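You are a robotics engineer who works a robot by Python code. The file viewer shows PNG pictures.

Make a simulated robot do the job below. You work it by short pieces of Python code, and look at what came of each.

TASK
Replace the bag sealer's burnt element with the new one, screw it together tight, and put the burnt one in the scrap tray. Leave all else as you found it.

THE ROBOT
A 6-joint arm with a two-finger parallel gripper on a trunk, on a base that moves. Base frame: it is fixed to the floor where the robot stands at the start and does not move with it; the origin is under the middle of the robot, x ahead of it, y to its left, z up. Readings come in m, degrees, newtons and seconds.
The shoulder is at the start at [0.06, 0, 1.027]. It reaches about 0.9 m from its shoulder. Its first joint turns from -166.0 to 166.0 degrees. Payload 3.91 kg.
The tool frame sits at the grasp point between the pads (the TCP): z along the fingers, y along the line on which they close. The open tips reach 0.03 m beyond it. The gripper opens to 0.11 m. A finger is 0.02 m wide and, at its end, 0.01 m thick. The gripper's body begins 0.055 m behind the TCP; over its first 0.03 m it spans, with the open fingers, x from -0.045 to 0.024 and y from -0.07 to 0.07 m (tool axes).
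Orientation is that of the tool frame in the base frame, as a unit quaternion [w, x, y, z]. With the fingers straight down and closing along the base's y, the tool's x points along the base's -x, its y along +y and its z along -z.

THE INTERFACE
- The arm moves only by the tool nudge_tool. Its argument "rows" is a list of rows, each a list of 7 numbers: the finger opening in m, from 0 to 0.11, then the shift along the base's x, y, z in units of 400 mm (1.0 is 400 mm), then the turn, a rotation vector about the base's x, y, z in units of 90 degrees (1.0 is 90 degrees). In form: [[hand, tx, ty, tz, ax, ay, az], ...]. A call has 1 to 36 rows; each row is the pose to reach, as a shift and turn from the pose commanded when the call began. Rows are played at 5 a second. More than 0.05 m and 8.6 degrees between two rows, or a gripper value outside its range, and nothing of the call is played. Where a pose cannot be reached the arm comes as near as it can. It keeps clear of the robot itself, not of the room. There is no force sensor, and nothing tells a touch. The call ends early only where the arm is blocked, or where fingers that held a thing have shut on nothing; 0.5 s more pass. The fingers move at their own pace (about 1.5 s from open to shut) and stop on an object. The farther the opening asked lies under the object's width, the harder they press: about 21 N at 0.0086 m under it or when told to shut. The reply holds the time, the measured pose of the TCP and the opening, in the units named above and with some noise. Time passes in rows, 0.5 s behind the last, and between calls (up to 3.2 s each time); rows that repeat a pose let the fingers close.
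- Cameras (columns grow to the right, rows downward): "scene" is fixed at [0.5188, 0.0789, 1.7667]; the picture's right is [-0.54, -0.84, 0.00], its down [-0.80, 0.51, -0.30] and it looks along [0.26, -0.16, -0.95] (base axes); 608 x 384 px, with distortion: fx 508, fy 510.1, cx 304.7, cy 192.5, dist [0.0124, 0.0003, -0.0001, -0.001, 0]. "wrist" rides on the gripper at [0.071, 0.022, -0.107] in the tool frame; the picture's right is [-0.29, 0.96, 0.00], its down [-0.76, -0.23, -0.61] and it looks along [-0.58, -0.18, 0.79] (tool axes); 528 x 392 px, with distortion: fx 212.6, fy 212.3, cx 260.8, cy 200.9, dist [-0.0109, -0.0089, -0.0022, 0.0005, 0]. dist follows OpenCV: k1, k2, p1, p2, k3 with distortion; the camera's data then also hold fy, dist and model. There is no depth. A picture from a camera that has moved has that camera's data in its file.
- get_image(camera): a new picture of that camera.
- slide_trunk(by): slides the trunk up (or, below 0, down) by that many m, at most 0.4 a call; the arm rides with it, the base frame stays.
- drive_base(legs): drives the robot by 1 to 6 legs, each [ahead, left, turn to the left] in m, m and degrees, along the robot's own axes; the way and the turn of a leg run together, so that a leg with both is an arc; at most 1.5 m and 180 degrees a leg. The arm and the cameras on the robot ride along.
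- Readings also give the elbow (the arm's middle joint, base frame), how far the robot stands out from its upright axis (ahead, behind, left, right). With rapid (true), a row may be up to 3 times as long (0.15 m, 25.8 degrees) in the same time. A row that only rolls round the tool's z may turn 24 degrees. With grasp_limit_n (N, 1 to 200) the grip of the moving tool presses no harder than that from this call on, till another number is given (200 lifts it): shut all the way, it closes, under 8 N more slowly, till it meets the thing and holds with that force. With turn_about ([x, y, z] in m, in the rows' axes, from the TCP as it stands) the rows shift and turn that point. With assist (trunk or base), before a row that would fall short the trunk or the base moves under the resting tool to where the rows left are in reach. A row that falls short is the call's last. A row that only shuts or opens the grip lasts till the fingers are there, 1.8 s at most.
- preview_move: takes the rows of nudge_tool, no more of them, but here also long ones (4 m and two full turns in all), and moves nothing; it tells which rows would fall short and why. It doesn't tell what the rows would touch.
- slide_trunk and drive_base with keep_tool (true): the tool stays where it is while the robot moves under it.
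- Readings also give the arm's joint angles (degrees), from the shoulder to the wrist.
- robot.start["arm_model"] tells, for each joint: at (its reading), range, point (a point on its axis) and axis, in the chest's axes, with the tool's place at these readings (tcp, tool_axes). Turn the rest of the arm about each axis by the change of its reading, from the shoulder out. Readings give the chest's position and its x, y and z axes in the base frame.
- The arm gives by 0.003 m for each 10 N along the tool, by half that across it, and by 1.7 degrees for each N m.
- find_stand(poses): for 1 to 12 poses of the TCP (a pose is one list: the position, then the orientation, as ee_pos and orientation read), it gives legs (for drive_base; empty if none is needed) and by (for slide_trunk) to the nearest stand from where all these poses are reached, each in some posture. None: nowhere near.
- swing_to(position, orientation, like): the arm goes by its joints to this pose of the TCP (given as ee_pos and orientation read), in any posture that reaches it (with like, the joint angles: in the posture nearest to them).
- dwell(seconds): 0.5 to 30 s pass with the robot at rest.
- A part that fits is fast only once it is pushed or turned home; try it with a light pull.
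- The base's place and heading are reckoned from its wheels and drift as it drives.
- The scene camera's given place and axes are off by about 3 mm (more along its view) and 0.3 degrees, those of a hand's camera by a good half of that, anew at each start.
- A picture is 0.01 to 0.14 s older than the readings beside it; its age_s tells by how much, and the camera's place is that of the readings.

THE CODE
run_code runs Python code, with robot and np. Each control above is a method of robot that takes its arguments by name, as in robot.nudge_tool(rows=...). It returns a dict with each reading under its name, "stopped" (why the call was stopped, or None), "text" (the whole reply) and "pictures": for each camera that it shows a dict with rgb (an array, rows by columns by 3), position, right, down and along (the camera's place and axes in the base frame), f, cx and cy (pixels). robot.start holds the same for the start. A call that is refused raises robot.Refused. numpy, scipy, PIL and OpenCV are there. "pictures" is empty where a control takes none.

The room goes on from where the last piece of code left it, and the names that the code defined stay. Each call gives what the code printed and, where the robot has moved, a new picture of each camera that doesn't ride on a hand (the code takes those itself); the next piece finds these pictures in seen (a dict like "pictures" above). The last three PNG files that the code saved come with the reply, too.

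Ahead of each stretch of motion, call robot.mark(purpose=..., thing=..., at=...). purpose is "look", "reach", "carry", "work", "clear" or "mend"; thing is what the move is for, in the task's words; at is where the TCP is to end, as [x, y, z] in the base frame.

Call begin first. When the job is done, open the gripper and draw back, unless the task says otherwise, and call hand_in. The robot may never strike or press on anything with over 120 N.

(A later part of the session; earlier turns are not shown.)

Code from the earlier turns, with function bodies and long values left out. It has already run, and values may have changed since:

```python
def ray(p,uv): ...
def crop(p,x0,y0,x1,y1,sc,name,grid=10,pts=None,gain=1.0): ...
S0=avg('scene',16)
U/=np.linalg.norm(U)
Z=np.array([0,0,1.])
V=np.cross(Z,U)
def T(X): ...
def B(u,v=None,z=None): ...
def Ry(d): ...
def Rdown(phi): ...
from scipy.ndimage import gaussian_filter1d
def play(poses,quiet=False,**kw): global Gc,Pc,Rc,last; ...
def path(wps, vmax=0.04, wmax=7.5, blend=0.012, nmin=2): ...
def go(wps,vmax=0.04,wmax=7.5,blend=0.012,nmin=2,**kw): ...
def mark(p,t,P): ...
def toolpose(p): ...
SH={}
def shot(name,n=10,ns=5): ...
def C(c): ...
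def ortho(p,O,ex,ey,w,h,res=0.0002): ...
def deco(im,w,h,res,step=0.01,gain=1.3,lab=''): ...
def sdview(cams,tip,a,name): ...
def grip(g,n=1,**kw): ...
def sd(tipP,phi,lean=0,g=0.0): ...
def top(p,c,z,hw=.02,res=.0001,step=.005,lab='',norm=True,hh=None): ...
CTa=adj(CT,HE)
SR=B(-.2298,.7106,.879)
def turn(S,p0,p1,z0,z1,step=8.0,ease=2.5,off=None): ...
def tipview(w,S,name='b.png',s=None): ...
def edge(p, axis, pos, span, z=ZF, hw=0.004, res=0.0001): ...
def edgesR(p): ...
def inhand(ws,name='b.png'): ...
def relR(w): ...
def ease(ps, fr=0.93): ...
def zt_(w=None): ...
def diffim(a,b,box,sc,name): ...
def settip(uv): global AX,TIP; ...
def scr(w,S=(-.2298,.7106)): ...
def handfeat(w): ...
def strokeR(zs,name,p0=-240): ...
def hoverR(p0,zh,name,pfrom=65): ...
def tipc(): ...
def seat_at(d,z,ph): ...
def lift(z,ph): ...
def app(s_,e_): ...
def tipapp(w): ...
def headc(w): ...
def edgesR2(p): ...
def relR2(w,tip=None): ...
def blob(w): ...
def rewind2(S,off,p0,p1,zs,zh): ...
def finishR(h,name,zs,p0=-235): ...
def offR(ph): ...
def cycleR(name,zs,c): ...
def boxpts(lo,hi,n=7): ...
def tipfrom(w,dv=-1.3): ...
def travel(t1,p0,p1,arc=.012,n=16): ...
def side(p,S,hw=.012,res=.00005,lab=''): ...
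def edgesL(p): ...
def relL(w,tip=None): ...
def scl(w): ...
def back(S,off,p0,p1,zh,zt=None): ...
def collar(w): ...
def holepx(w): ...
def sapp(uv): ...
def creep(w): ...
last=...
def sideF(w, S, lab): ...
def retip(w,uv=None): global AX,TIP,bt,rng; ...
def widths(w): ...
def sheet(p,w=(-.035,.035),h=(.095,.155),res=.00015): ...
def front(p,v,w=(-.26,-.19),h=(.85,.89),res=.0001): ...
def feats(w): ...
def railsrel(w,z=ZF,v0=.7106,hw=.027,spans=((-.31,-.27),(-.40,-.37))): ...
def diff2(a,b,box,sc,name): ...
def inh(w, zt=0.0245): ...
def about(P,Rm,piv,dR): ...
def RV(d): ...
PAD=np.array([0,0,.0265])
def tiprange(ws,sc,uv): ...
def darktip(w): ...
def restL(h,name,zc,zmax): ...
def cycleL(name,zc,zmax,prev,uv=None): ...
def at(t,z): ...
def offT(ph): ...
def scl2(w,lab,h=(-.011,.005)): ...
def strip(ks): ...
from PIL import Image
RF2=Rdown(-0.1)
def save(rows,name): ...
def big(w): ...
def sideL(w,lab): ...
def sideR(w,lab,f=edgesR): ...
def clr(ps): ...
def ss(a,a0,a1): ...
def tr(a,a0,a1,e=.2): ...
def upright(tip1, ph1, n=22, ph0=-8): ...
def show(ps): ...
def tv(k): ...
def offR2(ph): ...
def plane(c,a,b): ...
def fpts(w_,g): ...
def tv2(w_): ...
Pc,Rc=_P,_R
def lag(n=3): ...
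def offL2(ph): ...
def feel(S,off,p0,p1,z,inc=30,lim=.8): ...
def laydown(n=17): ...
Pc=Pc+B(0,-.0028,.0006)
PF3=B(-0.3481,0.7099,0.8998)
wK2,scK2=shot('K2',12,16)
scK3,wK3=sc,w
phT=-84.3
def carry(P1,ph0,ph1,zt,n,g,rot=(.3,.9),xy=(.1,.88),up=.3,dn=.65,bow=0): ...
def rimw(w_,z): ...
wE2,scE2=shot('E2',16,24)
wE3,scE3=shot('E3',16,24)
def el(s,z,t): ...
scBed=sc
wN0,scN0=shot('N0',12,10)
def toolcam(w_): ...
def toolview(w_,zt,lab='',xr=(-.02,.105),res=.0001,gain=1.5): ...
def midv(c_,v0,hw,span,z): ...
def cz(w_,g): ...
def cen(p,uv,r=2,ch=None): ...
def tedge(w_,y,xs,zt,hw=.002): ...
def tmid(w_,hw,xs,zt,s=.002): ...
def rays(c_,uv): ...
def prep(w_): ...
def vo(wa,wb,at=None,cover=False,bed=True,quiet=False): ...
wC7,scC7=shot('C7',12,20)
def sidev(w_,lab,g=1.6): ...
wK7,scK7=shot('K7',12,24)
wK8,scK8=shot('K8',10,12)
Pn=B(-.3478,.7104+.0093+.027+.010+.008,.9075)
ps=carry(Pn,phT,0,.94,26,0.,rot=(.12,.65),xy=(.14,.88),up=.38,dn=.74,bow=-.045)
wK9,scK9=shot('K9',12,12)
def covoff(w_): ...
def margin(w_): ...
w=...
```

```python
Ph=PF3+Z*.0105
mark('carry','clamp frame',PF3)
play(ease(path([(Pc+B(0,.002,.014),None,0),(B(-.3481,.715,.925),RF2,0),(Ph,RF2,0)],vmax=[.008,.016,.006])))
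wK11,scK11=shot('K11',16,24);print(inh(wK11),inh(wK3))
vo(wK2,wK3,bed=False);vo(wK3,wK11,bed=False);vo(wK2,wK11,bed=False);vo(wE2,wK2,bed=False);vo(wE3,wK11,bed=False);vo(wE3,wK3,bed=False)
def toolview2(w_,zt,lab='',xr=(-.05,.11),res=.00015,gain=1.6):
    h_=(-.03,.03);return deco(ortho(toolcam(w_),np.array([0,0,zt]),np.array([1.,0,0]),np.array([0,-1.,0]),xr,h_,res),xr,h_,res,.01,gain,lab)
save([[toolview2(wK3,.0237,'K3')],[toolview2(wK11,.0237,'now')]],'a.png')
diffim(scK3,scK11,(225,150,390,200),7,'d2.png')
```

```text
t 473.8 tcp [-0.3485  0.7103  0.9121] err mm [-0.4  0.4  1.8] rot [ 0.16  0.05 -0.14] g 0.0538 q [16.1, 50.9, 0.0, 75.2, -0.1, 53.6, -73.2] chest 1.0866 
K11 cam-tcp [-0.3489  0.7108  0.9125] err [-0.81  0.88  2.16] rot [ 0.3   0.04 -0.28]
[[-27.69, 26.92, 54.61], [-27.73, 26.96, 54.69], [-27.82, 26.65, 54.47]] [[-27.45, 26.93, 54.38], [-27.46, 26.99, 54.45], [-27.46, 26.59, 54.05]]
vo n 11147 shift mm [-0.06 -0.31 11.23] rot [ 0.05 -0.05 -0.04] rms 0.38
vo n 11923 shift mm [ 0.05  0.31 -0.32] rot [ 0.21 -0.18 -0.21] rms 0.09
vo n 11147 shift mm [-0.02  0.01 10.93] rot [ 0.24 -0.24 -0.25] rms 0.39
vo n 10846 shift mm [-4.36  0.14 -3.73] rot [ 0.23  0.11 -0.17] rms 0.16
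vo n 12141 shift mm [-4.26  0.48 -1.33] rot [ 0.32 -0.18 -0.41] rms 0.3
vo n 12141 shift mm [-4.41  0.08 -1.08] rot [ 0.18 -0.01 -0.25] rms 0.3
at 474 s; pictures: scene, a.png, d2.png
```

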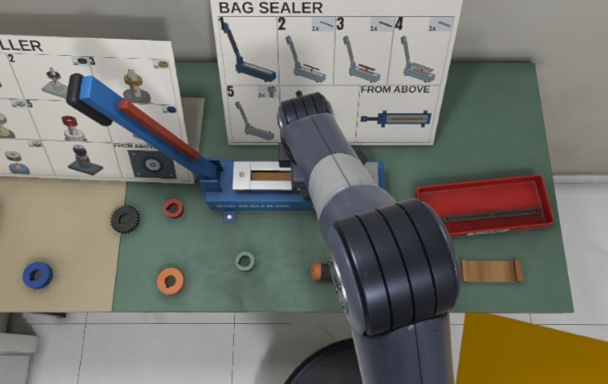

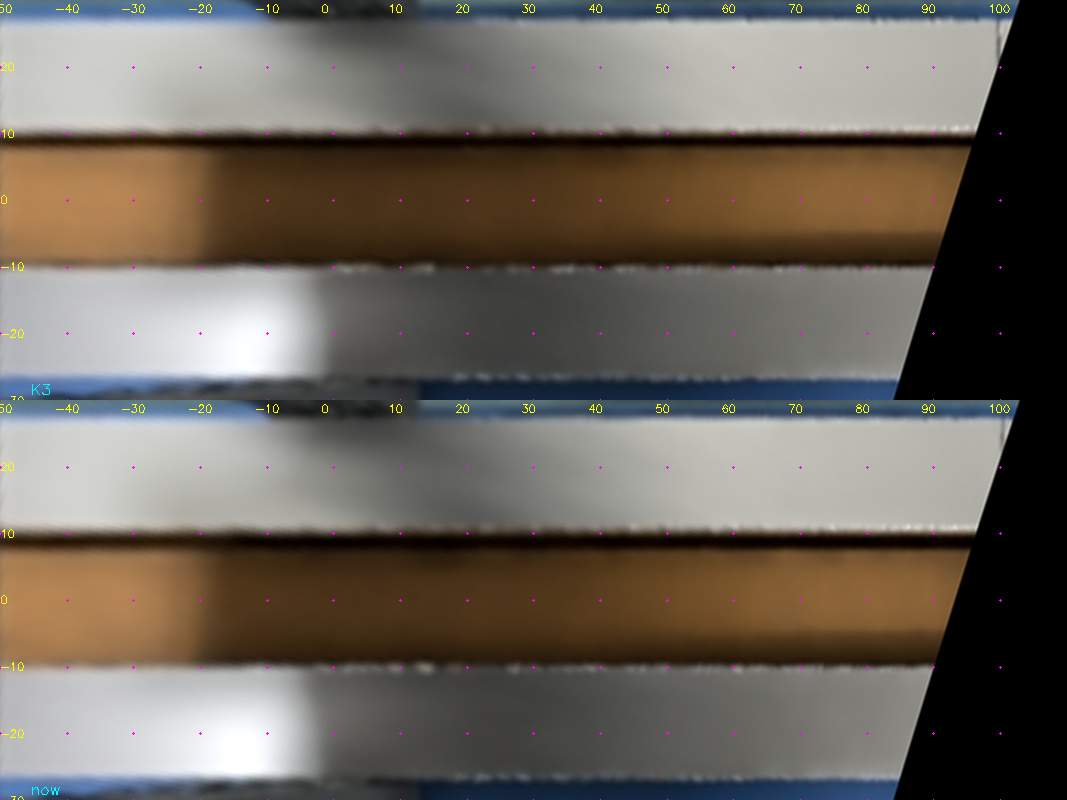

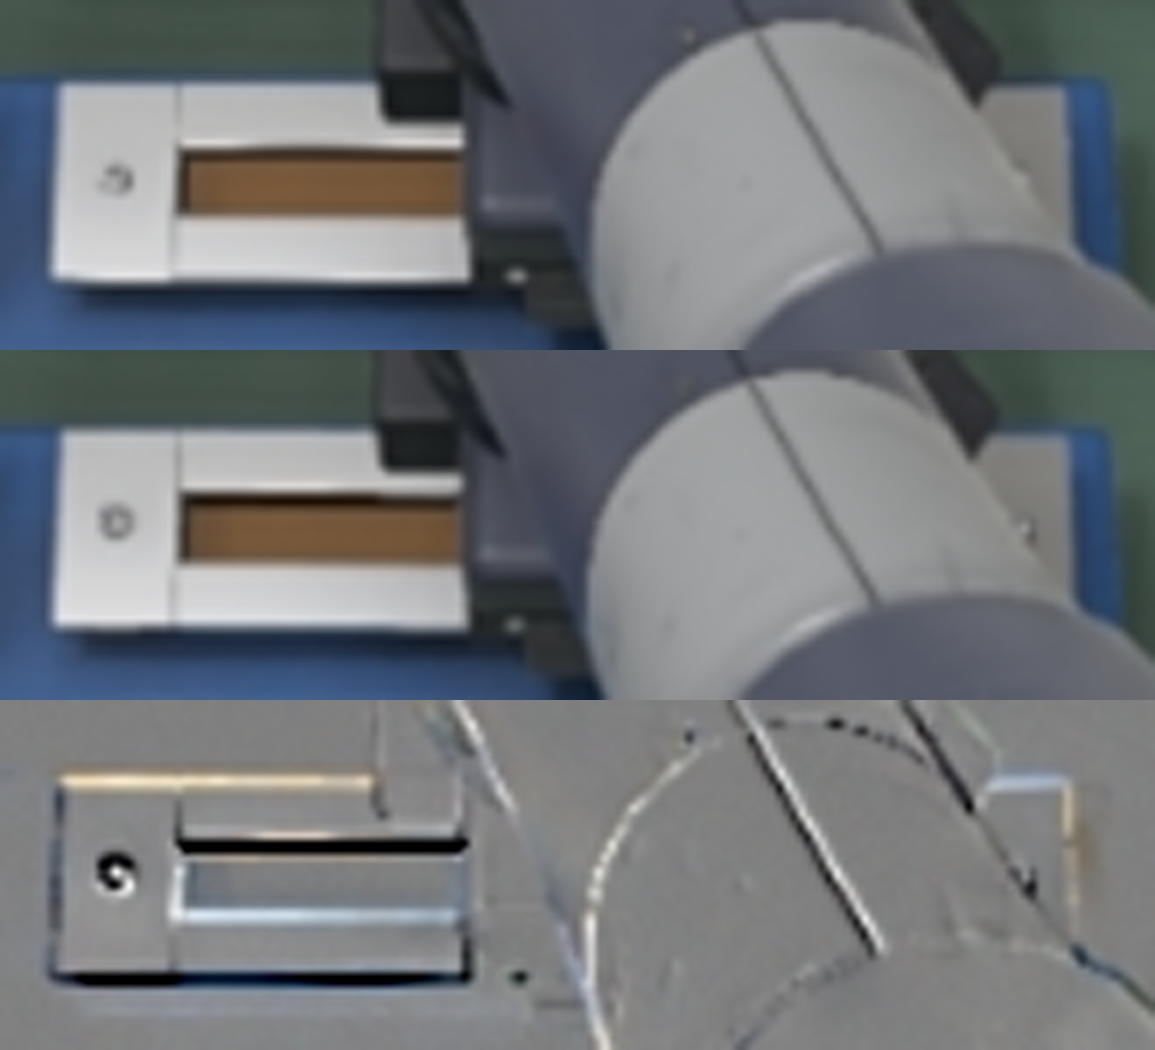

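```python
ims=[]
for nm,s_,z in [('S0',S0,.878),('h1',SH['h1']['s'],.8828),('K2',scK2,.8828),('K3',scK3,.878+.0112),('K11',scK11,.878+.0113),('hole',scBed,.8727)]:
    ims.append(top(C(s_),(-.4656,.7103),z,hw=.009,res=.00009,step=.002,lab=nm))
im2=[]
for nm,s_,z in [('S0',S0,.878),('h1',SH['h1']['s'],.8828),('K2',scK2,.8828),('K3',scK3,.878+.0112),('K11',scK11,.878+.0118),('hole',scBed,.8727)]:
    im2.append(top(C(s_),(-.2301,.7101),z,hw=.009,res=.00009,step=.002,lab=nm))
ey=B(-np.sin(np.radians(5.7)),np.cos(np.radians(5.7)),0);ex=np.cross(ey,Z)
def fr(p,x0,z,lab):
    ww=(x0-.02,x0+.02);hh_=(-.03,.03);im=ortho(C(p),B(.0956,.707,z),-ey,ex,ww,hh_,.00014);lo,hi=np.percentile(im,.2),np.percentile(im,99.9)
    return deco((im-lo)/(hi-lo)*255,ww,hh_,.00014,.005,1,lab)
save([ims,im2,[fr(wN0,.118,.8315,'N0 frame'),fr(wN0,.118,.8345,'N0 headtop'),fr(scK8,.118,.8325,'R'),fr(scK8,-.118,.8325,'L')]],'a.png')
```

```text
at 474 s; pictures: a.png
```

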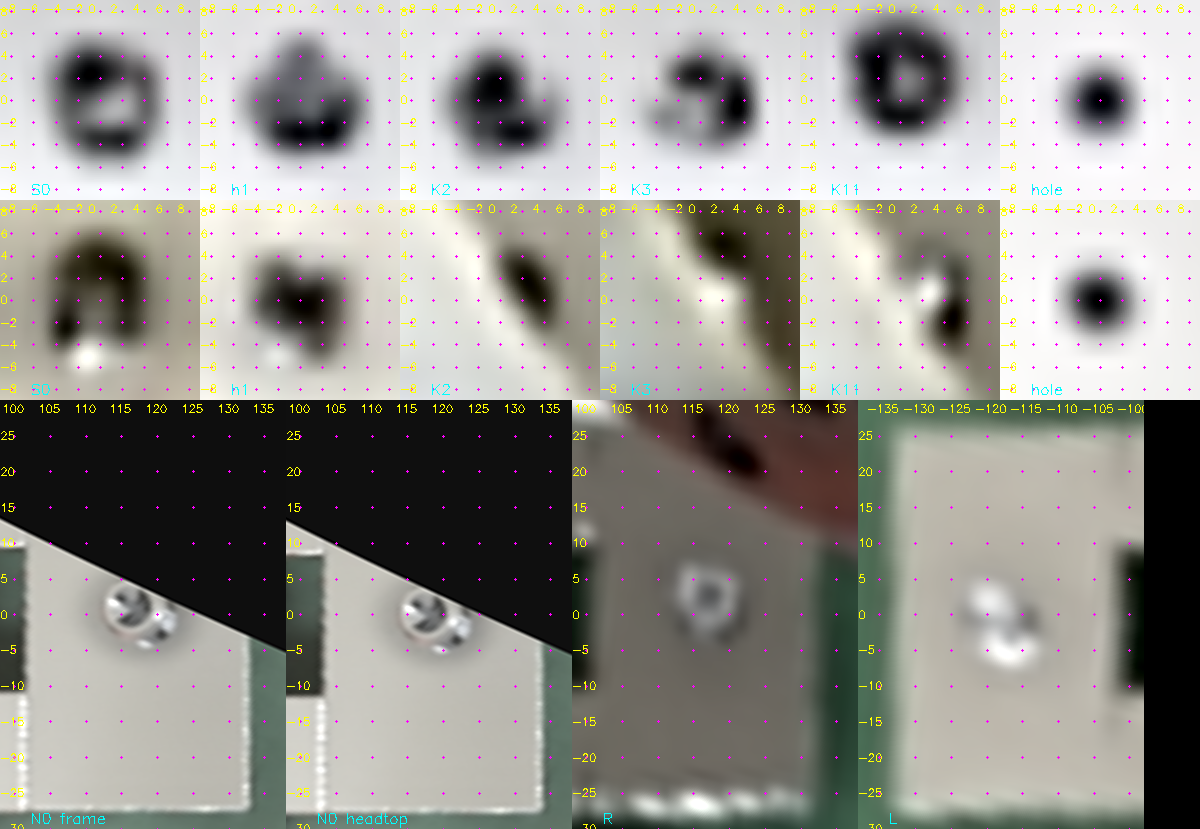

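```python
Pq=PF3+B(-.0004,-.0001,0);RF3=Rdown(0.0)
mark('work','clamp frame',Pq)
play([(Pq+Z*z,RF3,0) for z in (.009,.007,.005,.0037,.003)])
def fstate(nm):
    w_,s_=shot(nm,12,24);print(inh(w_));t,r=vo(wK2,w_,bed=False)
    z=max(.878+(t[2]+.8)/1000,.8828)
    return w_,s_,[top(C(s_),c,z,hw=.009,res=.00009,step=.002,lab=nm) for c in((-.4656,.7103),(-.2301,.7101))]
wK12,scK12,o12=fstate('K12')
save([[ims[1],ims[2],ims[4],o12[0]],[im2[1],im2[2],im2[4],o12[1]],[toolview2(wK12,.0237,'now')]],'a.png')
diffim(scK2,scK12,(225,150,390,200),7,'d2.png')
```

```text
t 475.0 tcp [-0.3479  0.7088  0.9033] err mm [ 0.6 -1.   0.5] rot [ 0.16  0.05 -0.24] g 0.0538 q [16.2, 51.6, 0.0, 75.5, -0.1, 52.6, -73.2] chest 1.0866 
K12 cam-tcp [-0.3474  0.7088  0.9032] err [ 1.15 -1.    0.37] rot [ 0.22 -0.09 -0.32]
[[-27.62, 26.93, 54.55], [-27.74, 27.0, 54.74], [-27.79, 26.66, 54.45]]
vo n 11147 shift mm [ 0.85 -0.43  3.41] rot [ 0.21 -0.21 -0.29] rms 0.12
at 475 s; pictures: scene, a.png, d2.png
```

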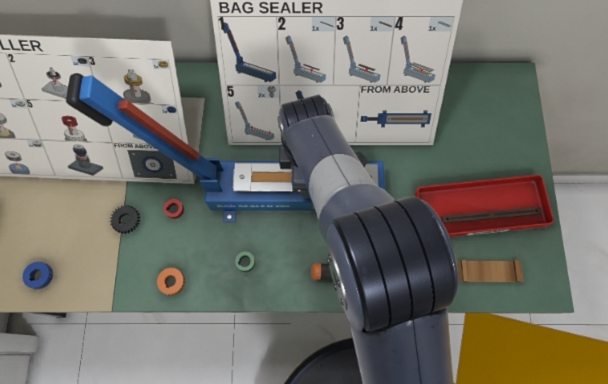

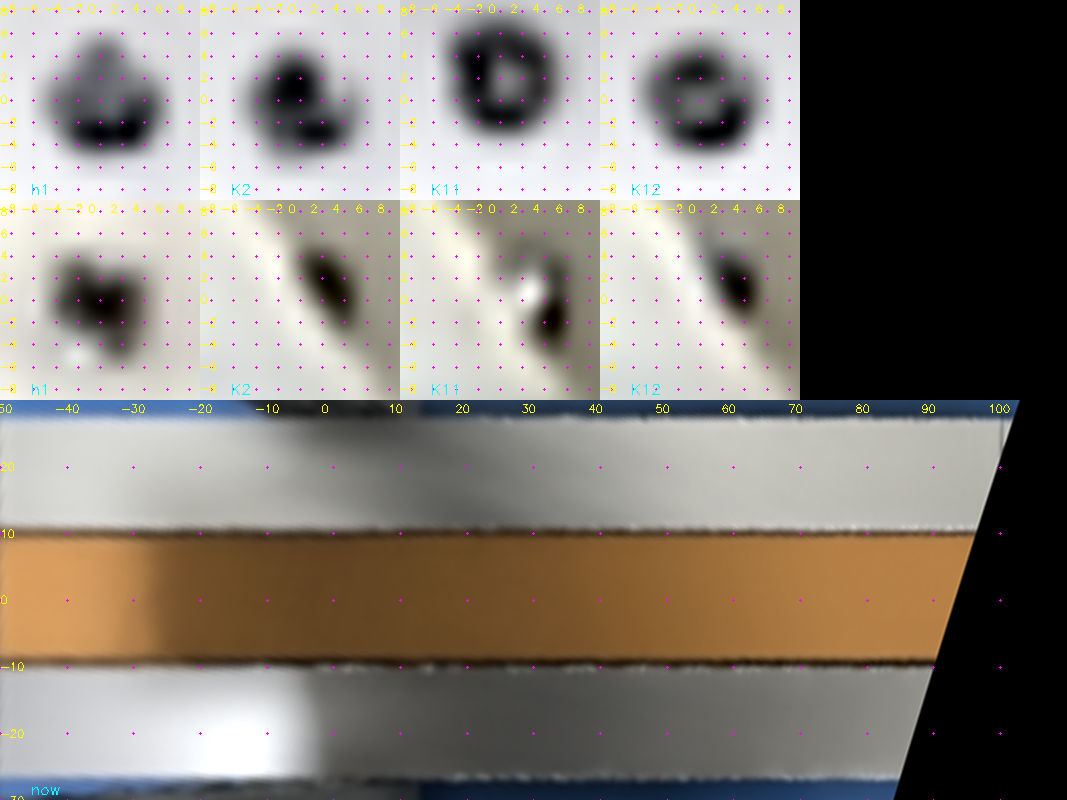

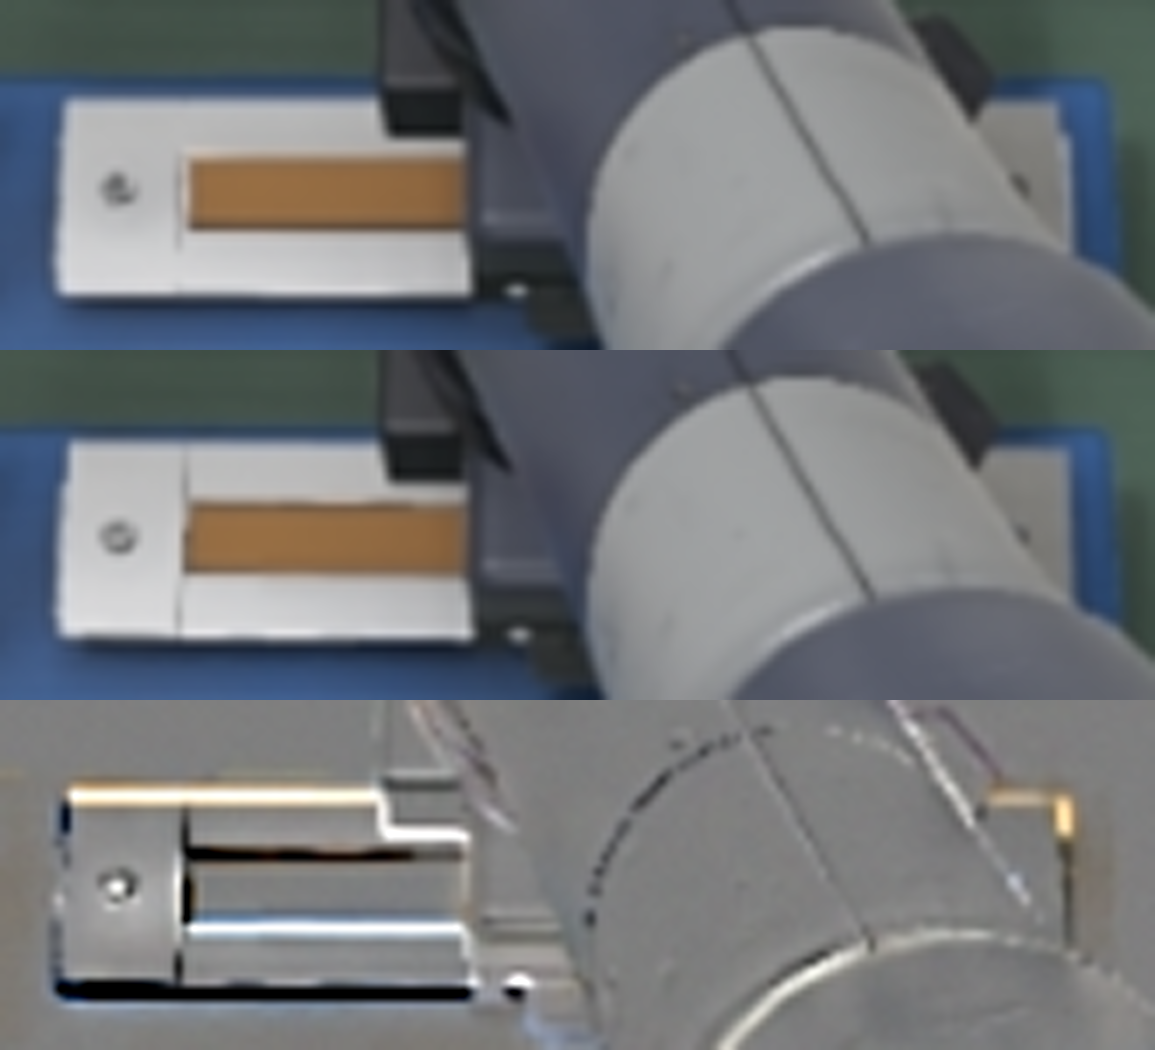

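```python
Pq=PF3+B(-.0009,.0002,0);RF3=Rdown(0.25)
play([(Pq+Z*z,RF3,0) for z in (.0015,-.0005,-.002)])
wK13,scK13,o13=fstate('K13')
save([[ims[1],ims[2],o13[0]],[im2[1],im2[2],o13[1]],[toolview2(wK2,.0237,'before')],[toolview2(wK13,.0237,'now')]],'a.png')
diffim(scK2,scK13,(225,150,390,200),7,'d2.png')
print(edgesL(C(scK13)))
tp=B(-.134,.540,.8047);bu=B(-.338,.548,.814);ax=(tp-bu)/np.linalg.norm(tp-bu)
sdview([C(scK7),C(SH['p5']['w']),C(wC7)],tp,ax,'b.png')
```

```text
t 475.9 tcp [-0.3489  0.7124  0.8997] err mm [0.1 2.3 1.9] rot [0.   0.   0.02] g 0.0538 q [16.1, 52.3, 0.0, 75.1, -0.1, 52.5, -73.6] chest 1.0867 
K13 cam-tcp [-0.3486  0.7112  0.9005] err [0.39 1.13 2.67] rot [ 0.12 -0.06 -0.04]
[[-27.71, 26.91, 54.62], [-27.77, 26.98, 54.75], [-27.78, 26.68, 54.46]]
vo n 11147 shift mm [ 0.13  0.54 -0.67] rot [ 0.07 -0.3   0.16] rms 0.09
[-0.4806 -0.4807  0.6838  0.7388]
at 476 s; pictures: scene, a.png, d2.png, b.png
```

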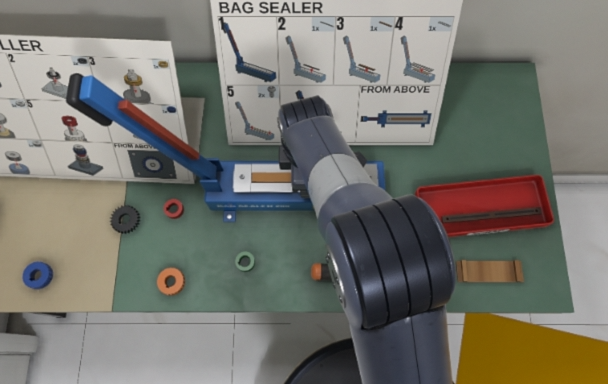

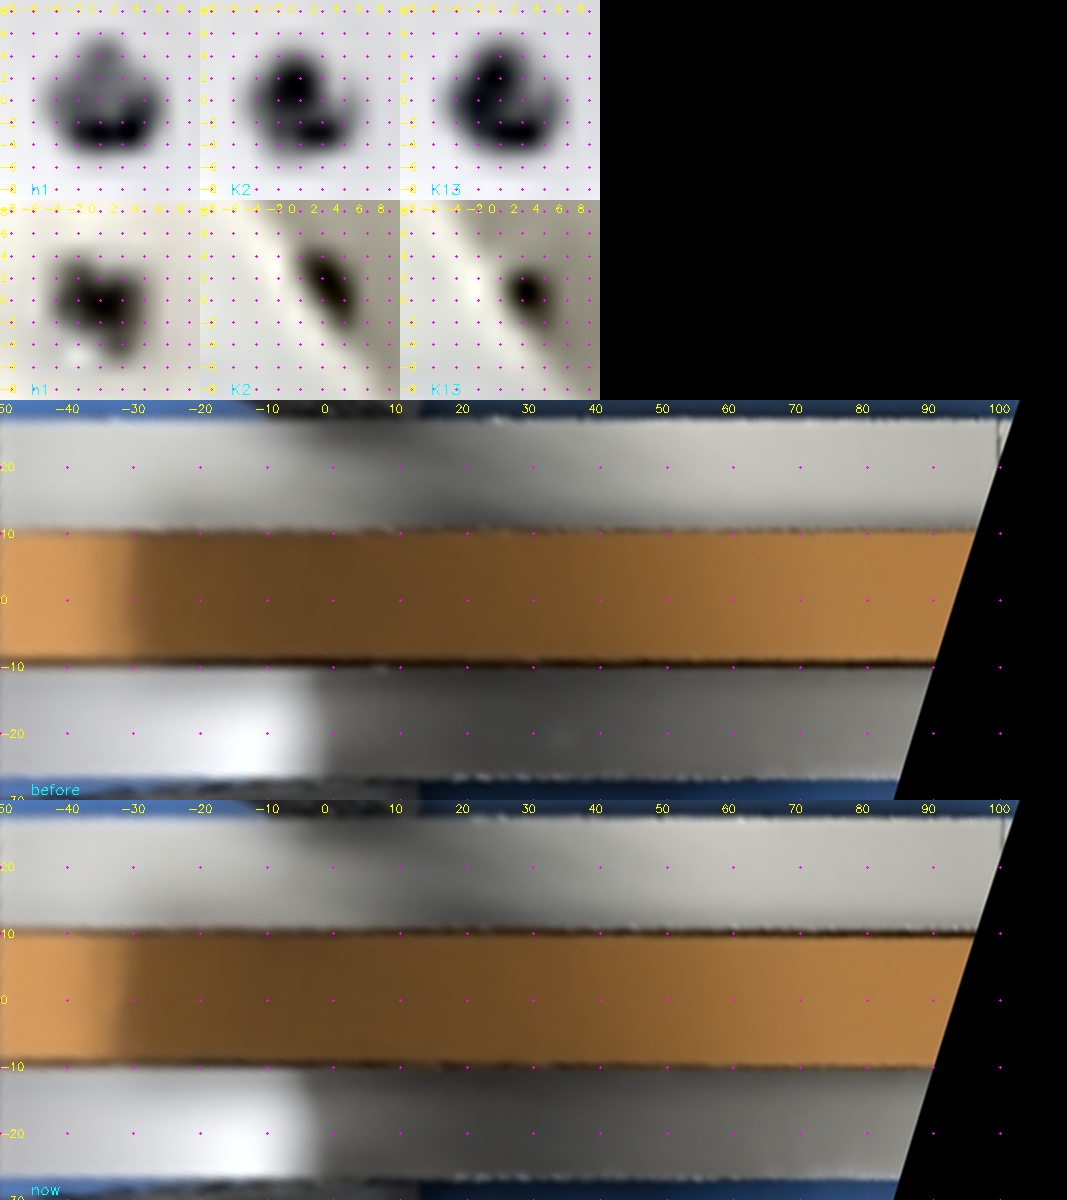

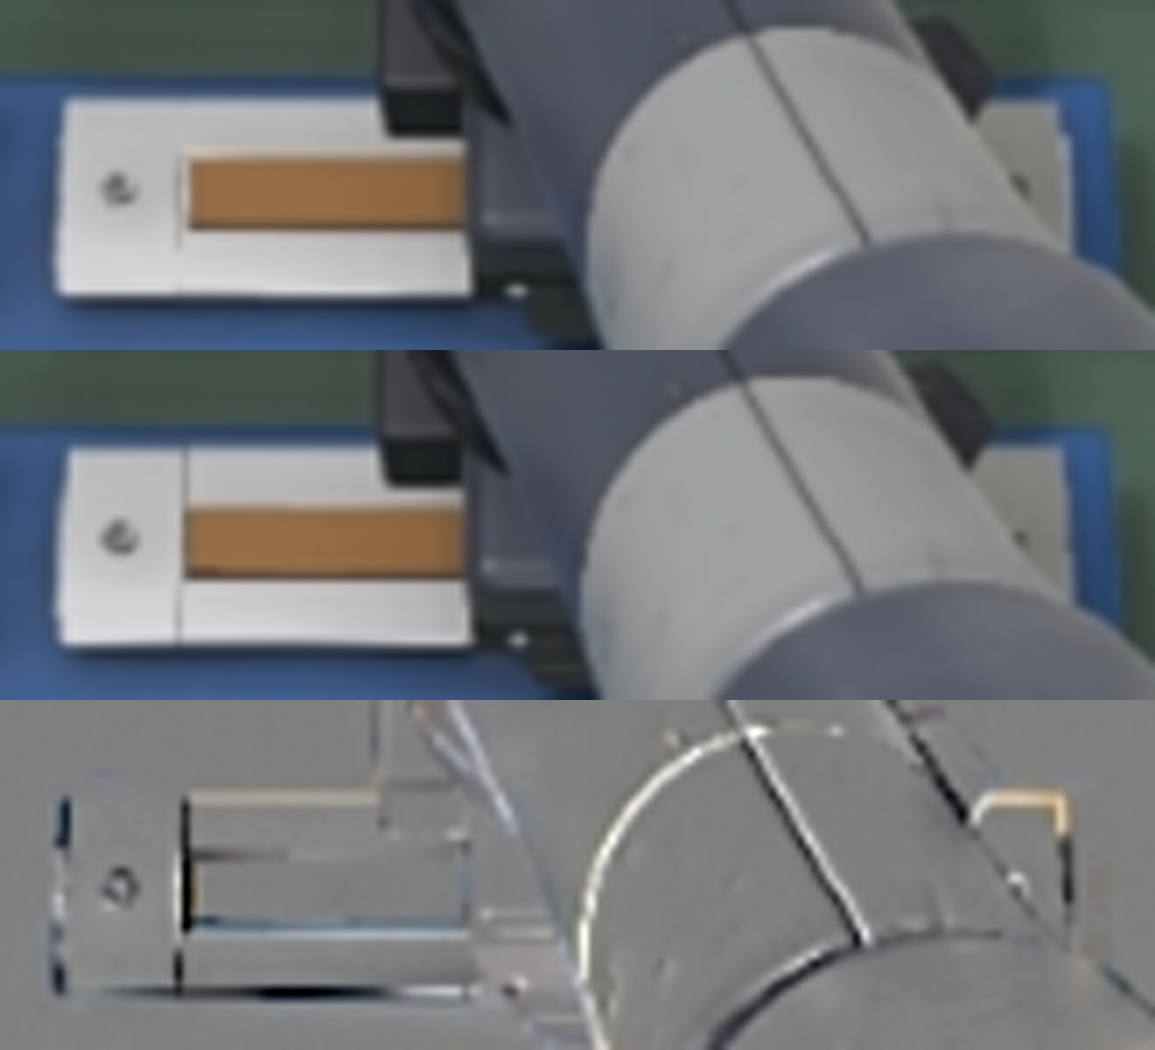

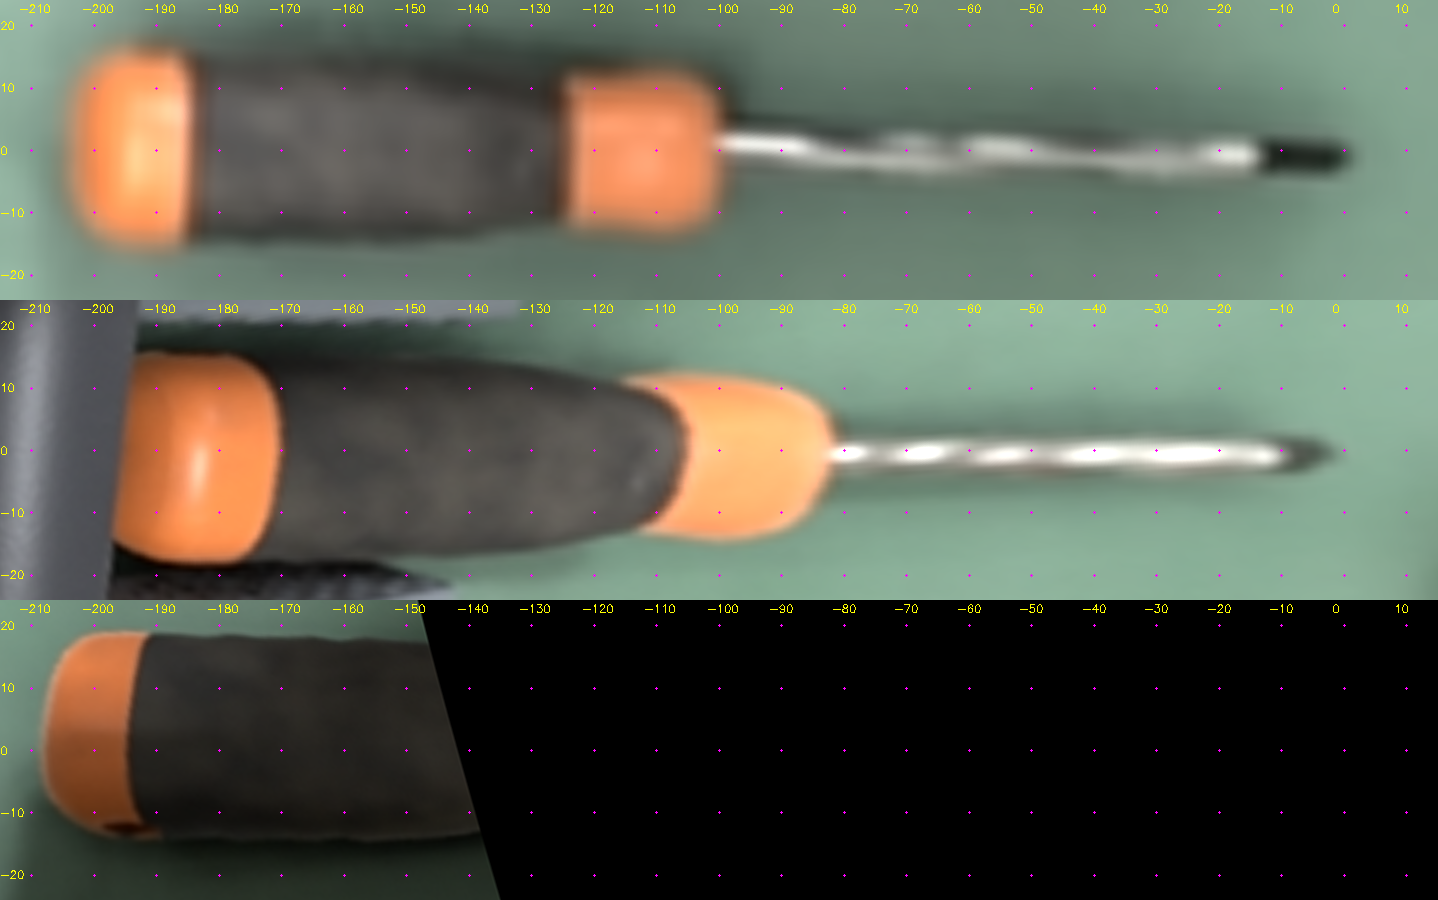

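```python
mark('clear','clamp frame',Pc+Z*.025)
play([(Pc+Z*.001,Rc,.064)],quiet=True)
Rg=Rdown(-2)@Ry(66.8);Pg=B(-.3045,.5470,.8205)
wps=[(B(-.349,.7101,.925),None,.064),(B(-.342,.63,.925),Rdown(-1)@Ry(25),.05),(B(-.335,.56,.895),Rdown(-2)@Ry(55),.05),(B(-.322,.5478,.855),Rg,.05),(B(-.309,.5472,.834),Rg,.05)]
if last['gripper_width']<.06: grip(.064,quiet=True)
ps=path(wps,vmax=[.012,.035,.035,.025,.015],wmax=8);print(clr(ps),last['gripper_width'])
mark('reach','screwdriver',Pg)
play(ps)
w,sc=shot('j1',8,20)
tp=B(-.133,.541,.8047);bu=B(-.337,.548,.8165);ax=(tp-bu)/np.linalg.norm(tp-bu)
sdview([C(w),C(sc)],tp,ax,'a.png')
print(edgesL(C(sc)),edgesR(C(sc)))
diffim(SH['h1']['s'],sc,(225,155,390,200),7,'d.png')
save([[big(w),side(C(w),SR,hw=.012,res=.00008)]],'w.png')
```

```text
0.0546 0.0635
 t 479.9 tcp [-0.3098  0.548   0.8358] err mm [-0.8  0.8  1.8] rot [ 0.13  0.14 -0.08] g 0.0498 q [-8.3, 71.0, 0.0, 83.6, -42.6, 84.8, -18.2] chest 1.0869 
j1 cam-tcp [-0.3101  0.5468  0.835 ] err [-1.08 -0.36  1.04] rot [0.21 0.04 0.07]
[-0.4808 -0.4808  0.6837  0.7387] [-0.2144 -0.2144  0.6842  0.7391]
at 480 s; pictures: scene, a.png, d.png, w.png
```

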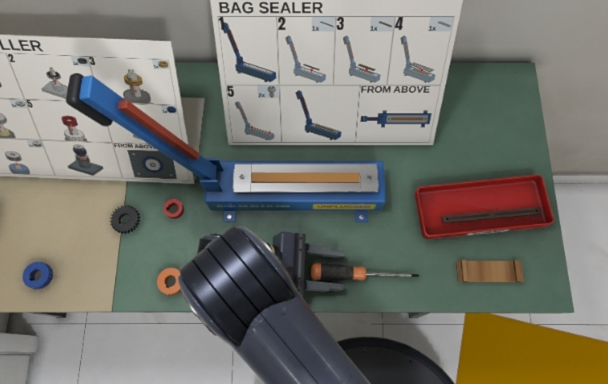

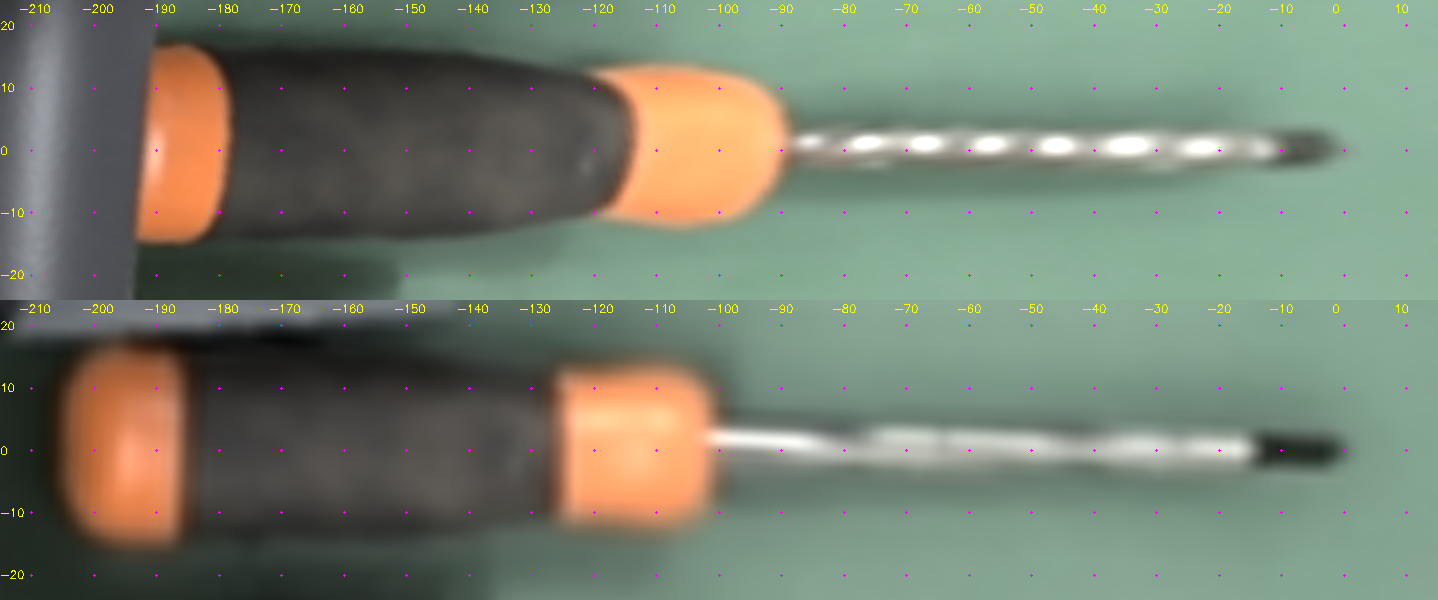

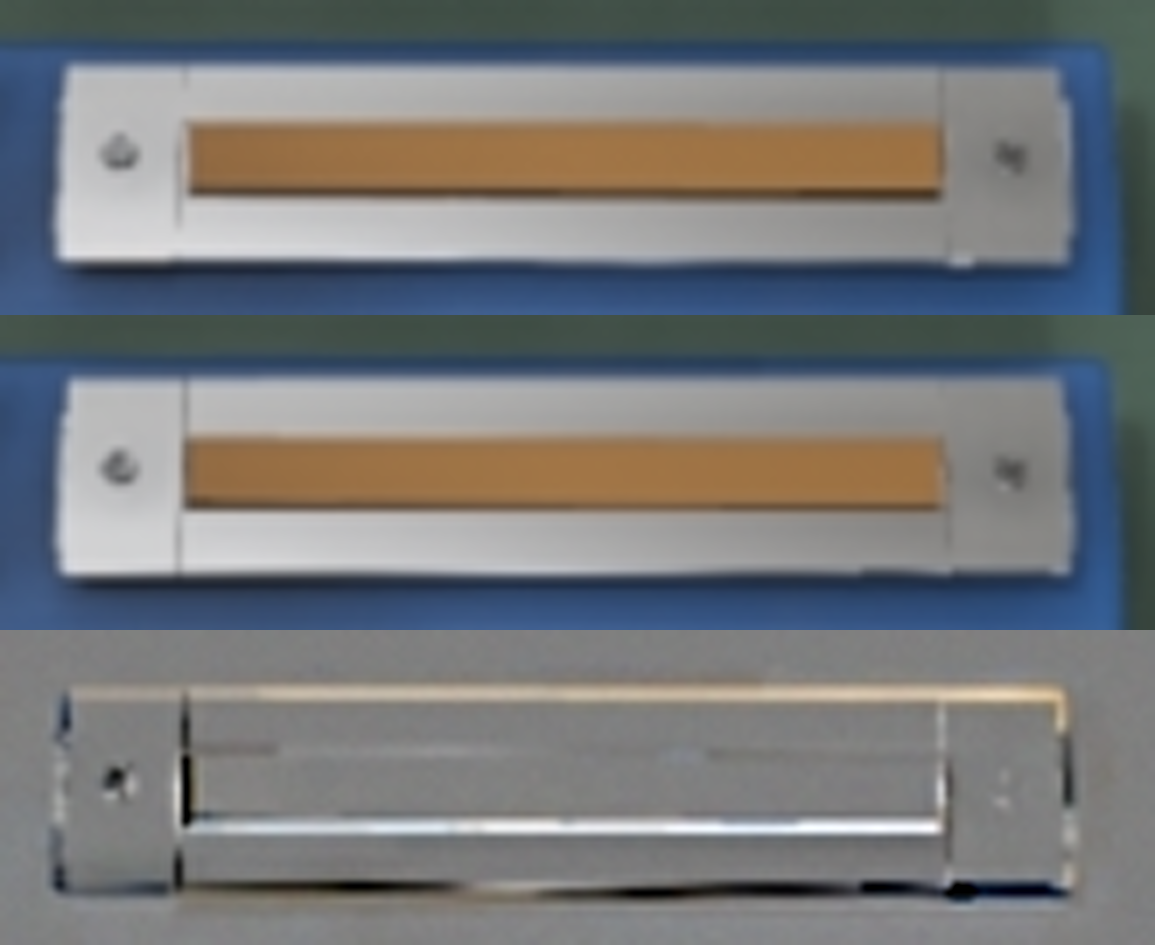

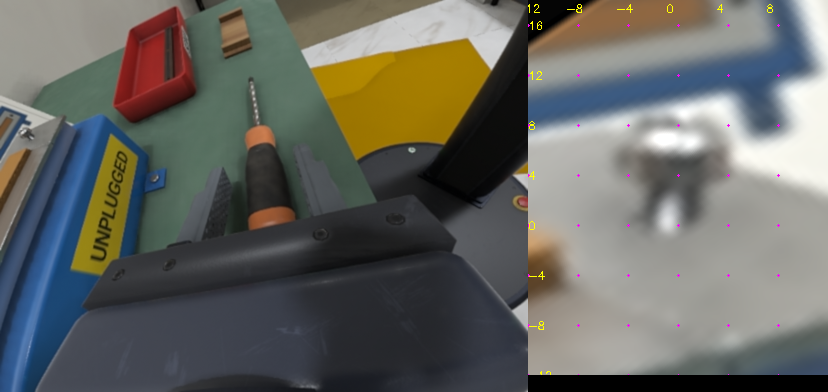

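```python
Rg=Rdown(-1.7)@Ry(66.8);Pg=B(-.3045,.5460,.8208)
play(ease(path([(Pg,Rg,.045)],vmax=.008)),quiet=True)
grip(0)
w3,sc3=shot('j2',10,8)
P_,R_=toolpose(w3)
crop(w3,230,50,270,85,16,'a.png',grid=5)
print(R_.T@(tp-P_),R_.T@ax,np.linalg.norm(tp-C(w3)['position']))
TIP=np.array([.0533,.001,.1694]);AX=np.array([.3462,.0132,.9381])
inhand([SH['h3']['w'],w3])
```

```text
t 482.0 tcp [-0.3046  0.5469  0.8224] err mm [-0.1  0.9  1.6] rot [ 0.04 -0.03  0.11] g 0.0295 q [-8.1, 72.8, 0.0, 83.6, -43.3, 83.5, -17.2] chest 1.0869 
j2 cam-tcp [-0.3053  0.546   0.8217] err [-0.84  0.01  0.9 ] rot [ 0.16 -0.09  0.32]
[0.052  0.0009 0.1652] [0.3388 0.0104 0.9408] 0.2729498861382821
at 482 s; pictures: scene, a.png, b.png
```

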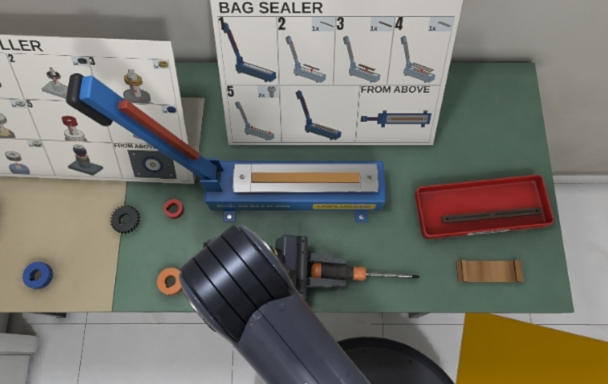

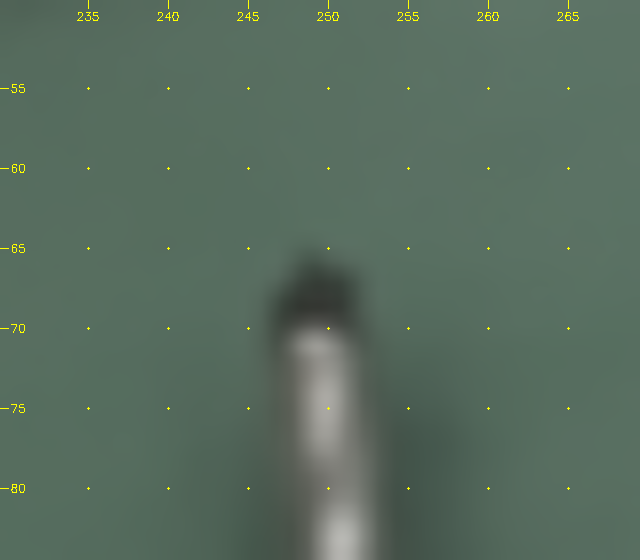

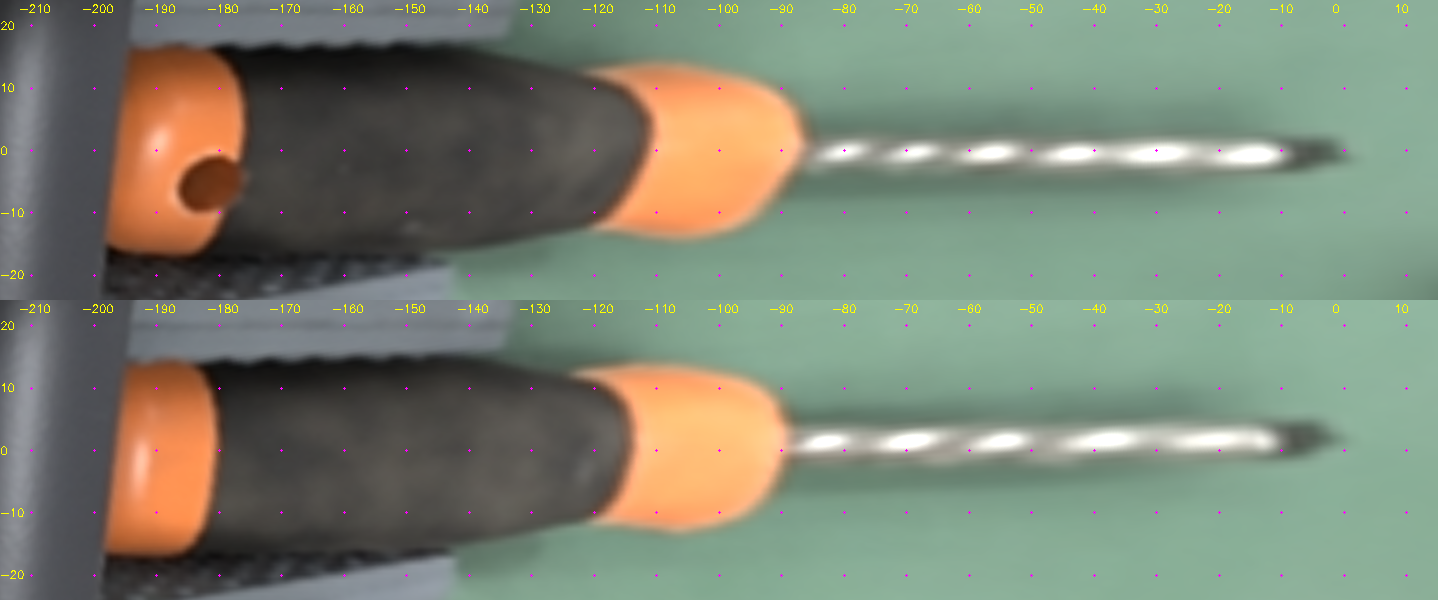

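```python
rng0=.2727
o,d=ray(CTa,(249.2,65.7));TIP=o+d*rng0;btp=np.array([-.0038,-.0003,.010]);AX=(TIP-btp)/np.linalg.norm(TIP-btp);print(TIP,AX)
TIP0,AX0=TIP.copy(),AX.copy()
def bounds(w_):
    p=toolcam(w_);n=np.cross(AX0,p['position']-TIP0);n/=np.linalg.norm(n);out=[]
    for s0,s1,sg in((-.186,-.150,-1),(-.122,-.080,1)):
        im=ortho(p,TIP0,AX0,n,(s0,s1),(-.004,.004),.00005).mean(0);q=im[:,0]-im[:,2]
        g=sg*np.gradient(gaussian_filter1d(q,6));i=g.argmax();wt=np.clip(g-.5*g[i],0,None);wt[np.abs(np.arange(len(g))-i)>50]=0
        out.append(s0+.00005*(wt*np.arange(len(g))).sum()/wt.sum())
    return np.array(out)
B0=bounds(w3);print(B0)
ps=upright(SR+offR(65)+Z*.012,65,n=19,ph0=-1.7)
print(min(T(P+Rm@TIP)[2] for P,Rm,g in ps),clr(ps))
mark('carry','screwdriver',ps[-1][0])
play(ps,rapid=True)
w,sc=shot('t1h',12,20)
print(bounds(w)-B0,darktip(w));relR(w)
tipview(w,SR,'b.png',sc)
```

```text
[0.0526 0.0033 0.1652] [0.3416 0.0216 0.9396]
[-0.1775 -0.1116]
0.8105630820800024 0.0943
 t 486.2 tcp [-0.2288  0.7148  1.0654] err mm [-0.4 -0.3  1.1] rot [-0.01 -0.09  0.09] g 0.0295 q [33.2, 46.2, 0.0, 56.3, 9.2, 95.3, -156.2] chest 1.0855 
t1h cam-tcp [-0.2299  0.7153  1.0646] err [-1.5   0.23  0.34] rot [-0.06 -0.11  0.13]
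[0.0001 0.0002] [250.      68.7978]
edges [-0.218  -0.218   0.6835  0.7375] tip-screw [ 0.  -1.5 12.3]
tip-screw mm [-3.15 -1.57 12.34]
at 486 s; pictures: scene, b.png, c.png
```

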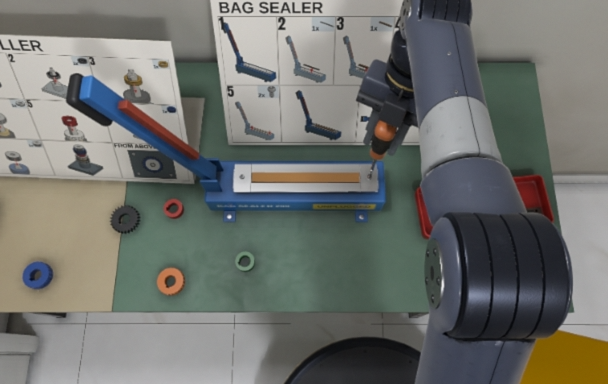

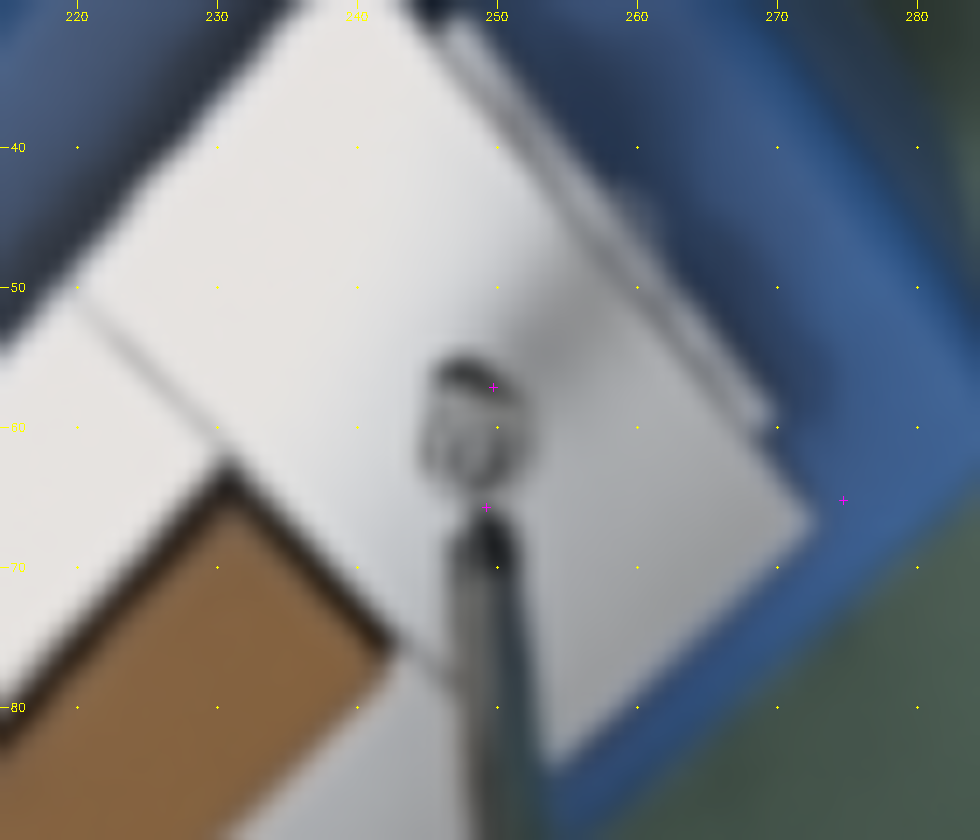

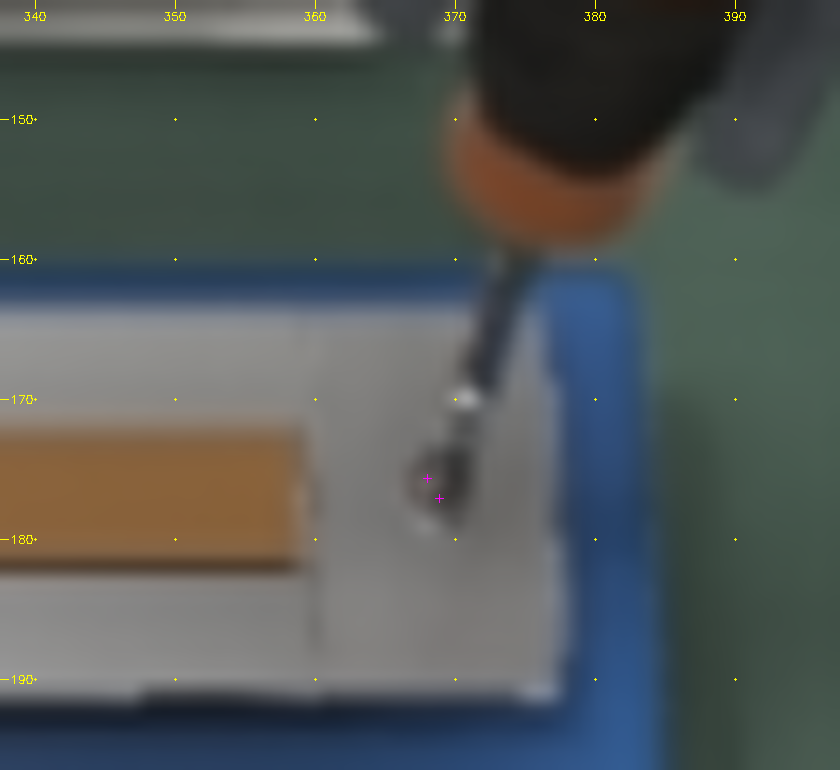

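```python
mark('work','right screw',sd(SR,65)[0])
seat_at(B(.0005,.0001,0),-.0008,65)
a,sa=shot('t1a',10,12);z=zt_(a);print('seated',z);relR(a);print(bounds(a)-B0)
save([[tv(k) for k in ['r7b','r8b','t1h','t1a']]],'a.png')
assert z.mean()<4.2
def offR3(ph): return offR(ph)+B(np.interp(ph,[-235,-115,-35,65],[-.0008,-.0004,0,.0004]),.0002,0)
play(ease(turn(SR,65,-235,-.0008,-.0016,step=9.4,off=offR3),.8),rapid=True)
b,_=shot('t1b',10,0);print('end z',zt_(b),'lag',lag(),bounds(b)-B0);relR2(b)
save([[tv(k) for k in ['r8b','t1h','t1a','t1b']]],'a.png')
```

```text
t1a cam-tcp [-0.2289  0.7158  1.0562] err [-1.   0.6  4.7] rot [-0.03 -0.1  -0.05]
seated [2.9 3.9 2.5]
edges [-0.2181 -0.2179  0.6834  0.7376] tip-screw [ 1.  -1.   3.9]
[0.0001 0.0003]
 t 494.6 tcp [-0.2344  0.7157  1.0544] err mm [0.3 0.5 3.7] rot [-0.16 -0.26 -0.04] g 0.0295 q [25.5, 47.5, 0.0, 56.1, -8.2, 94.9, 152.9] chest 1.0855 
t1b cam-tcp [-0.236   0.7159  1.0544] err [-1.29  0.68  3.78] rot [-0.02 -0.24 -0.17]
end z [2.2 2.2 0.7] lag -0.13859557031595132 [0.0004 0.0005]
  shift [-0.7 -0.7  0. ] tip-screw [-1.2 -0.1  2.2]
at 495 s; pictures: scene, a.png
```

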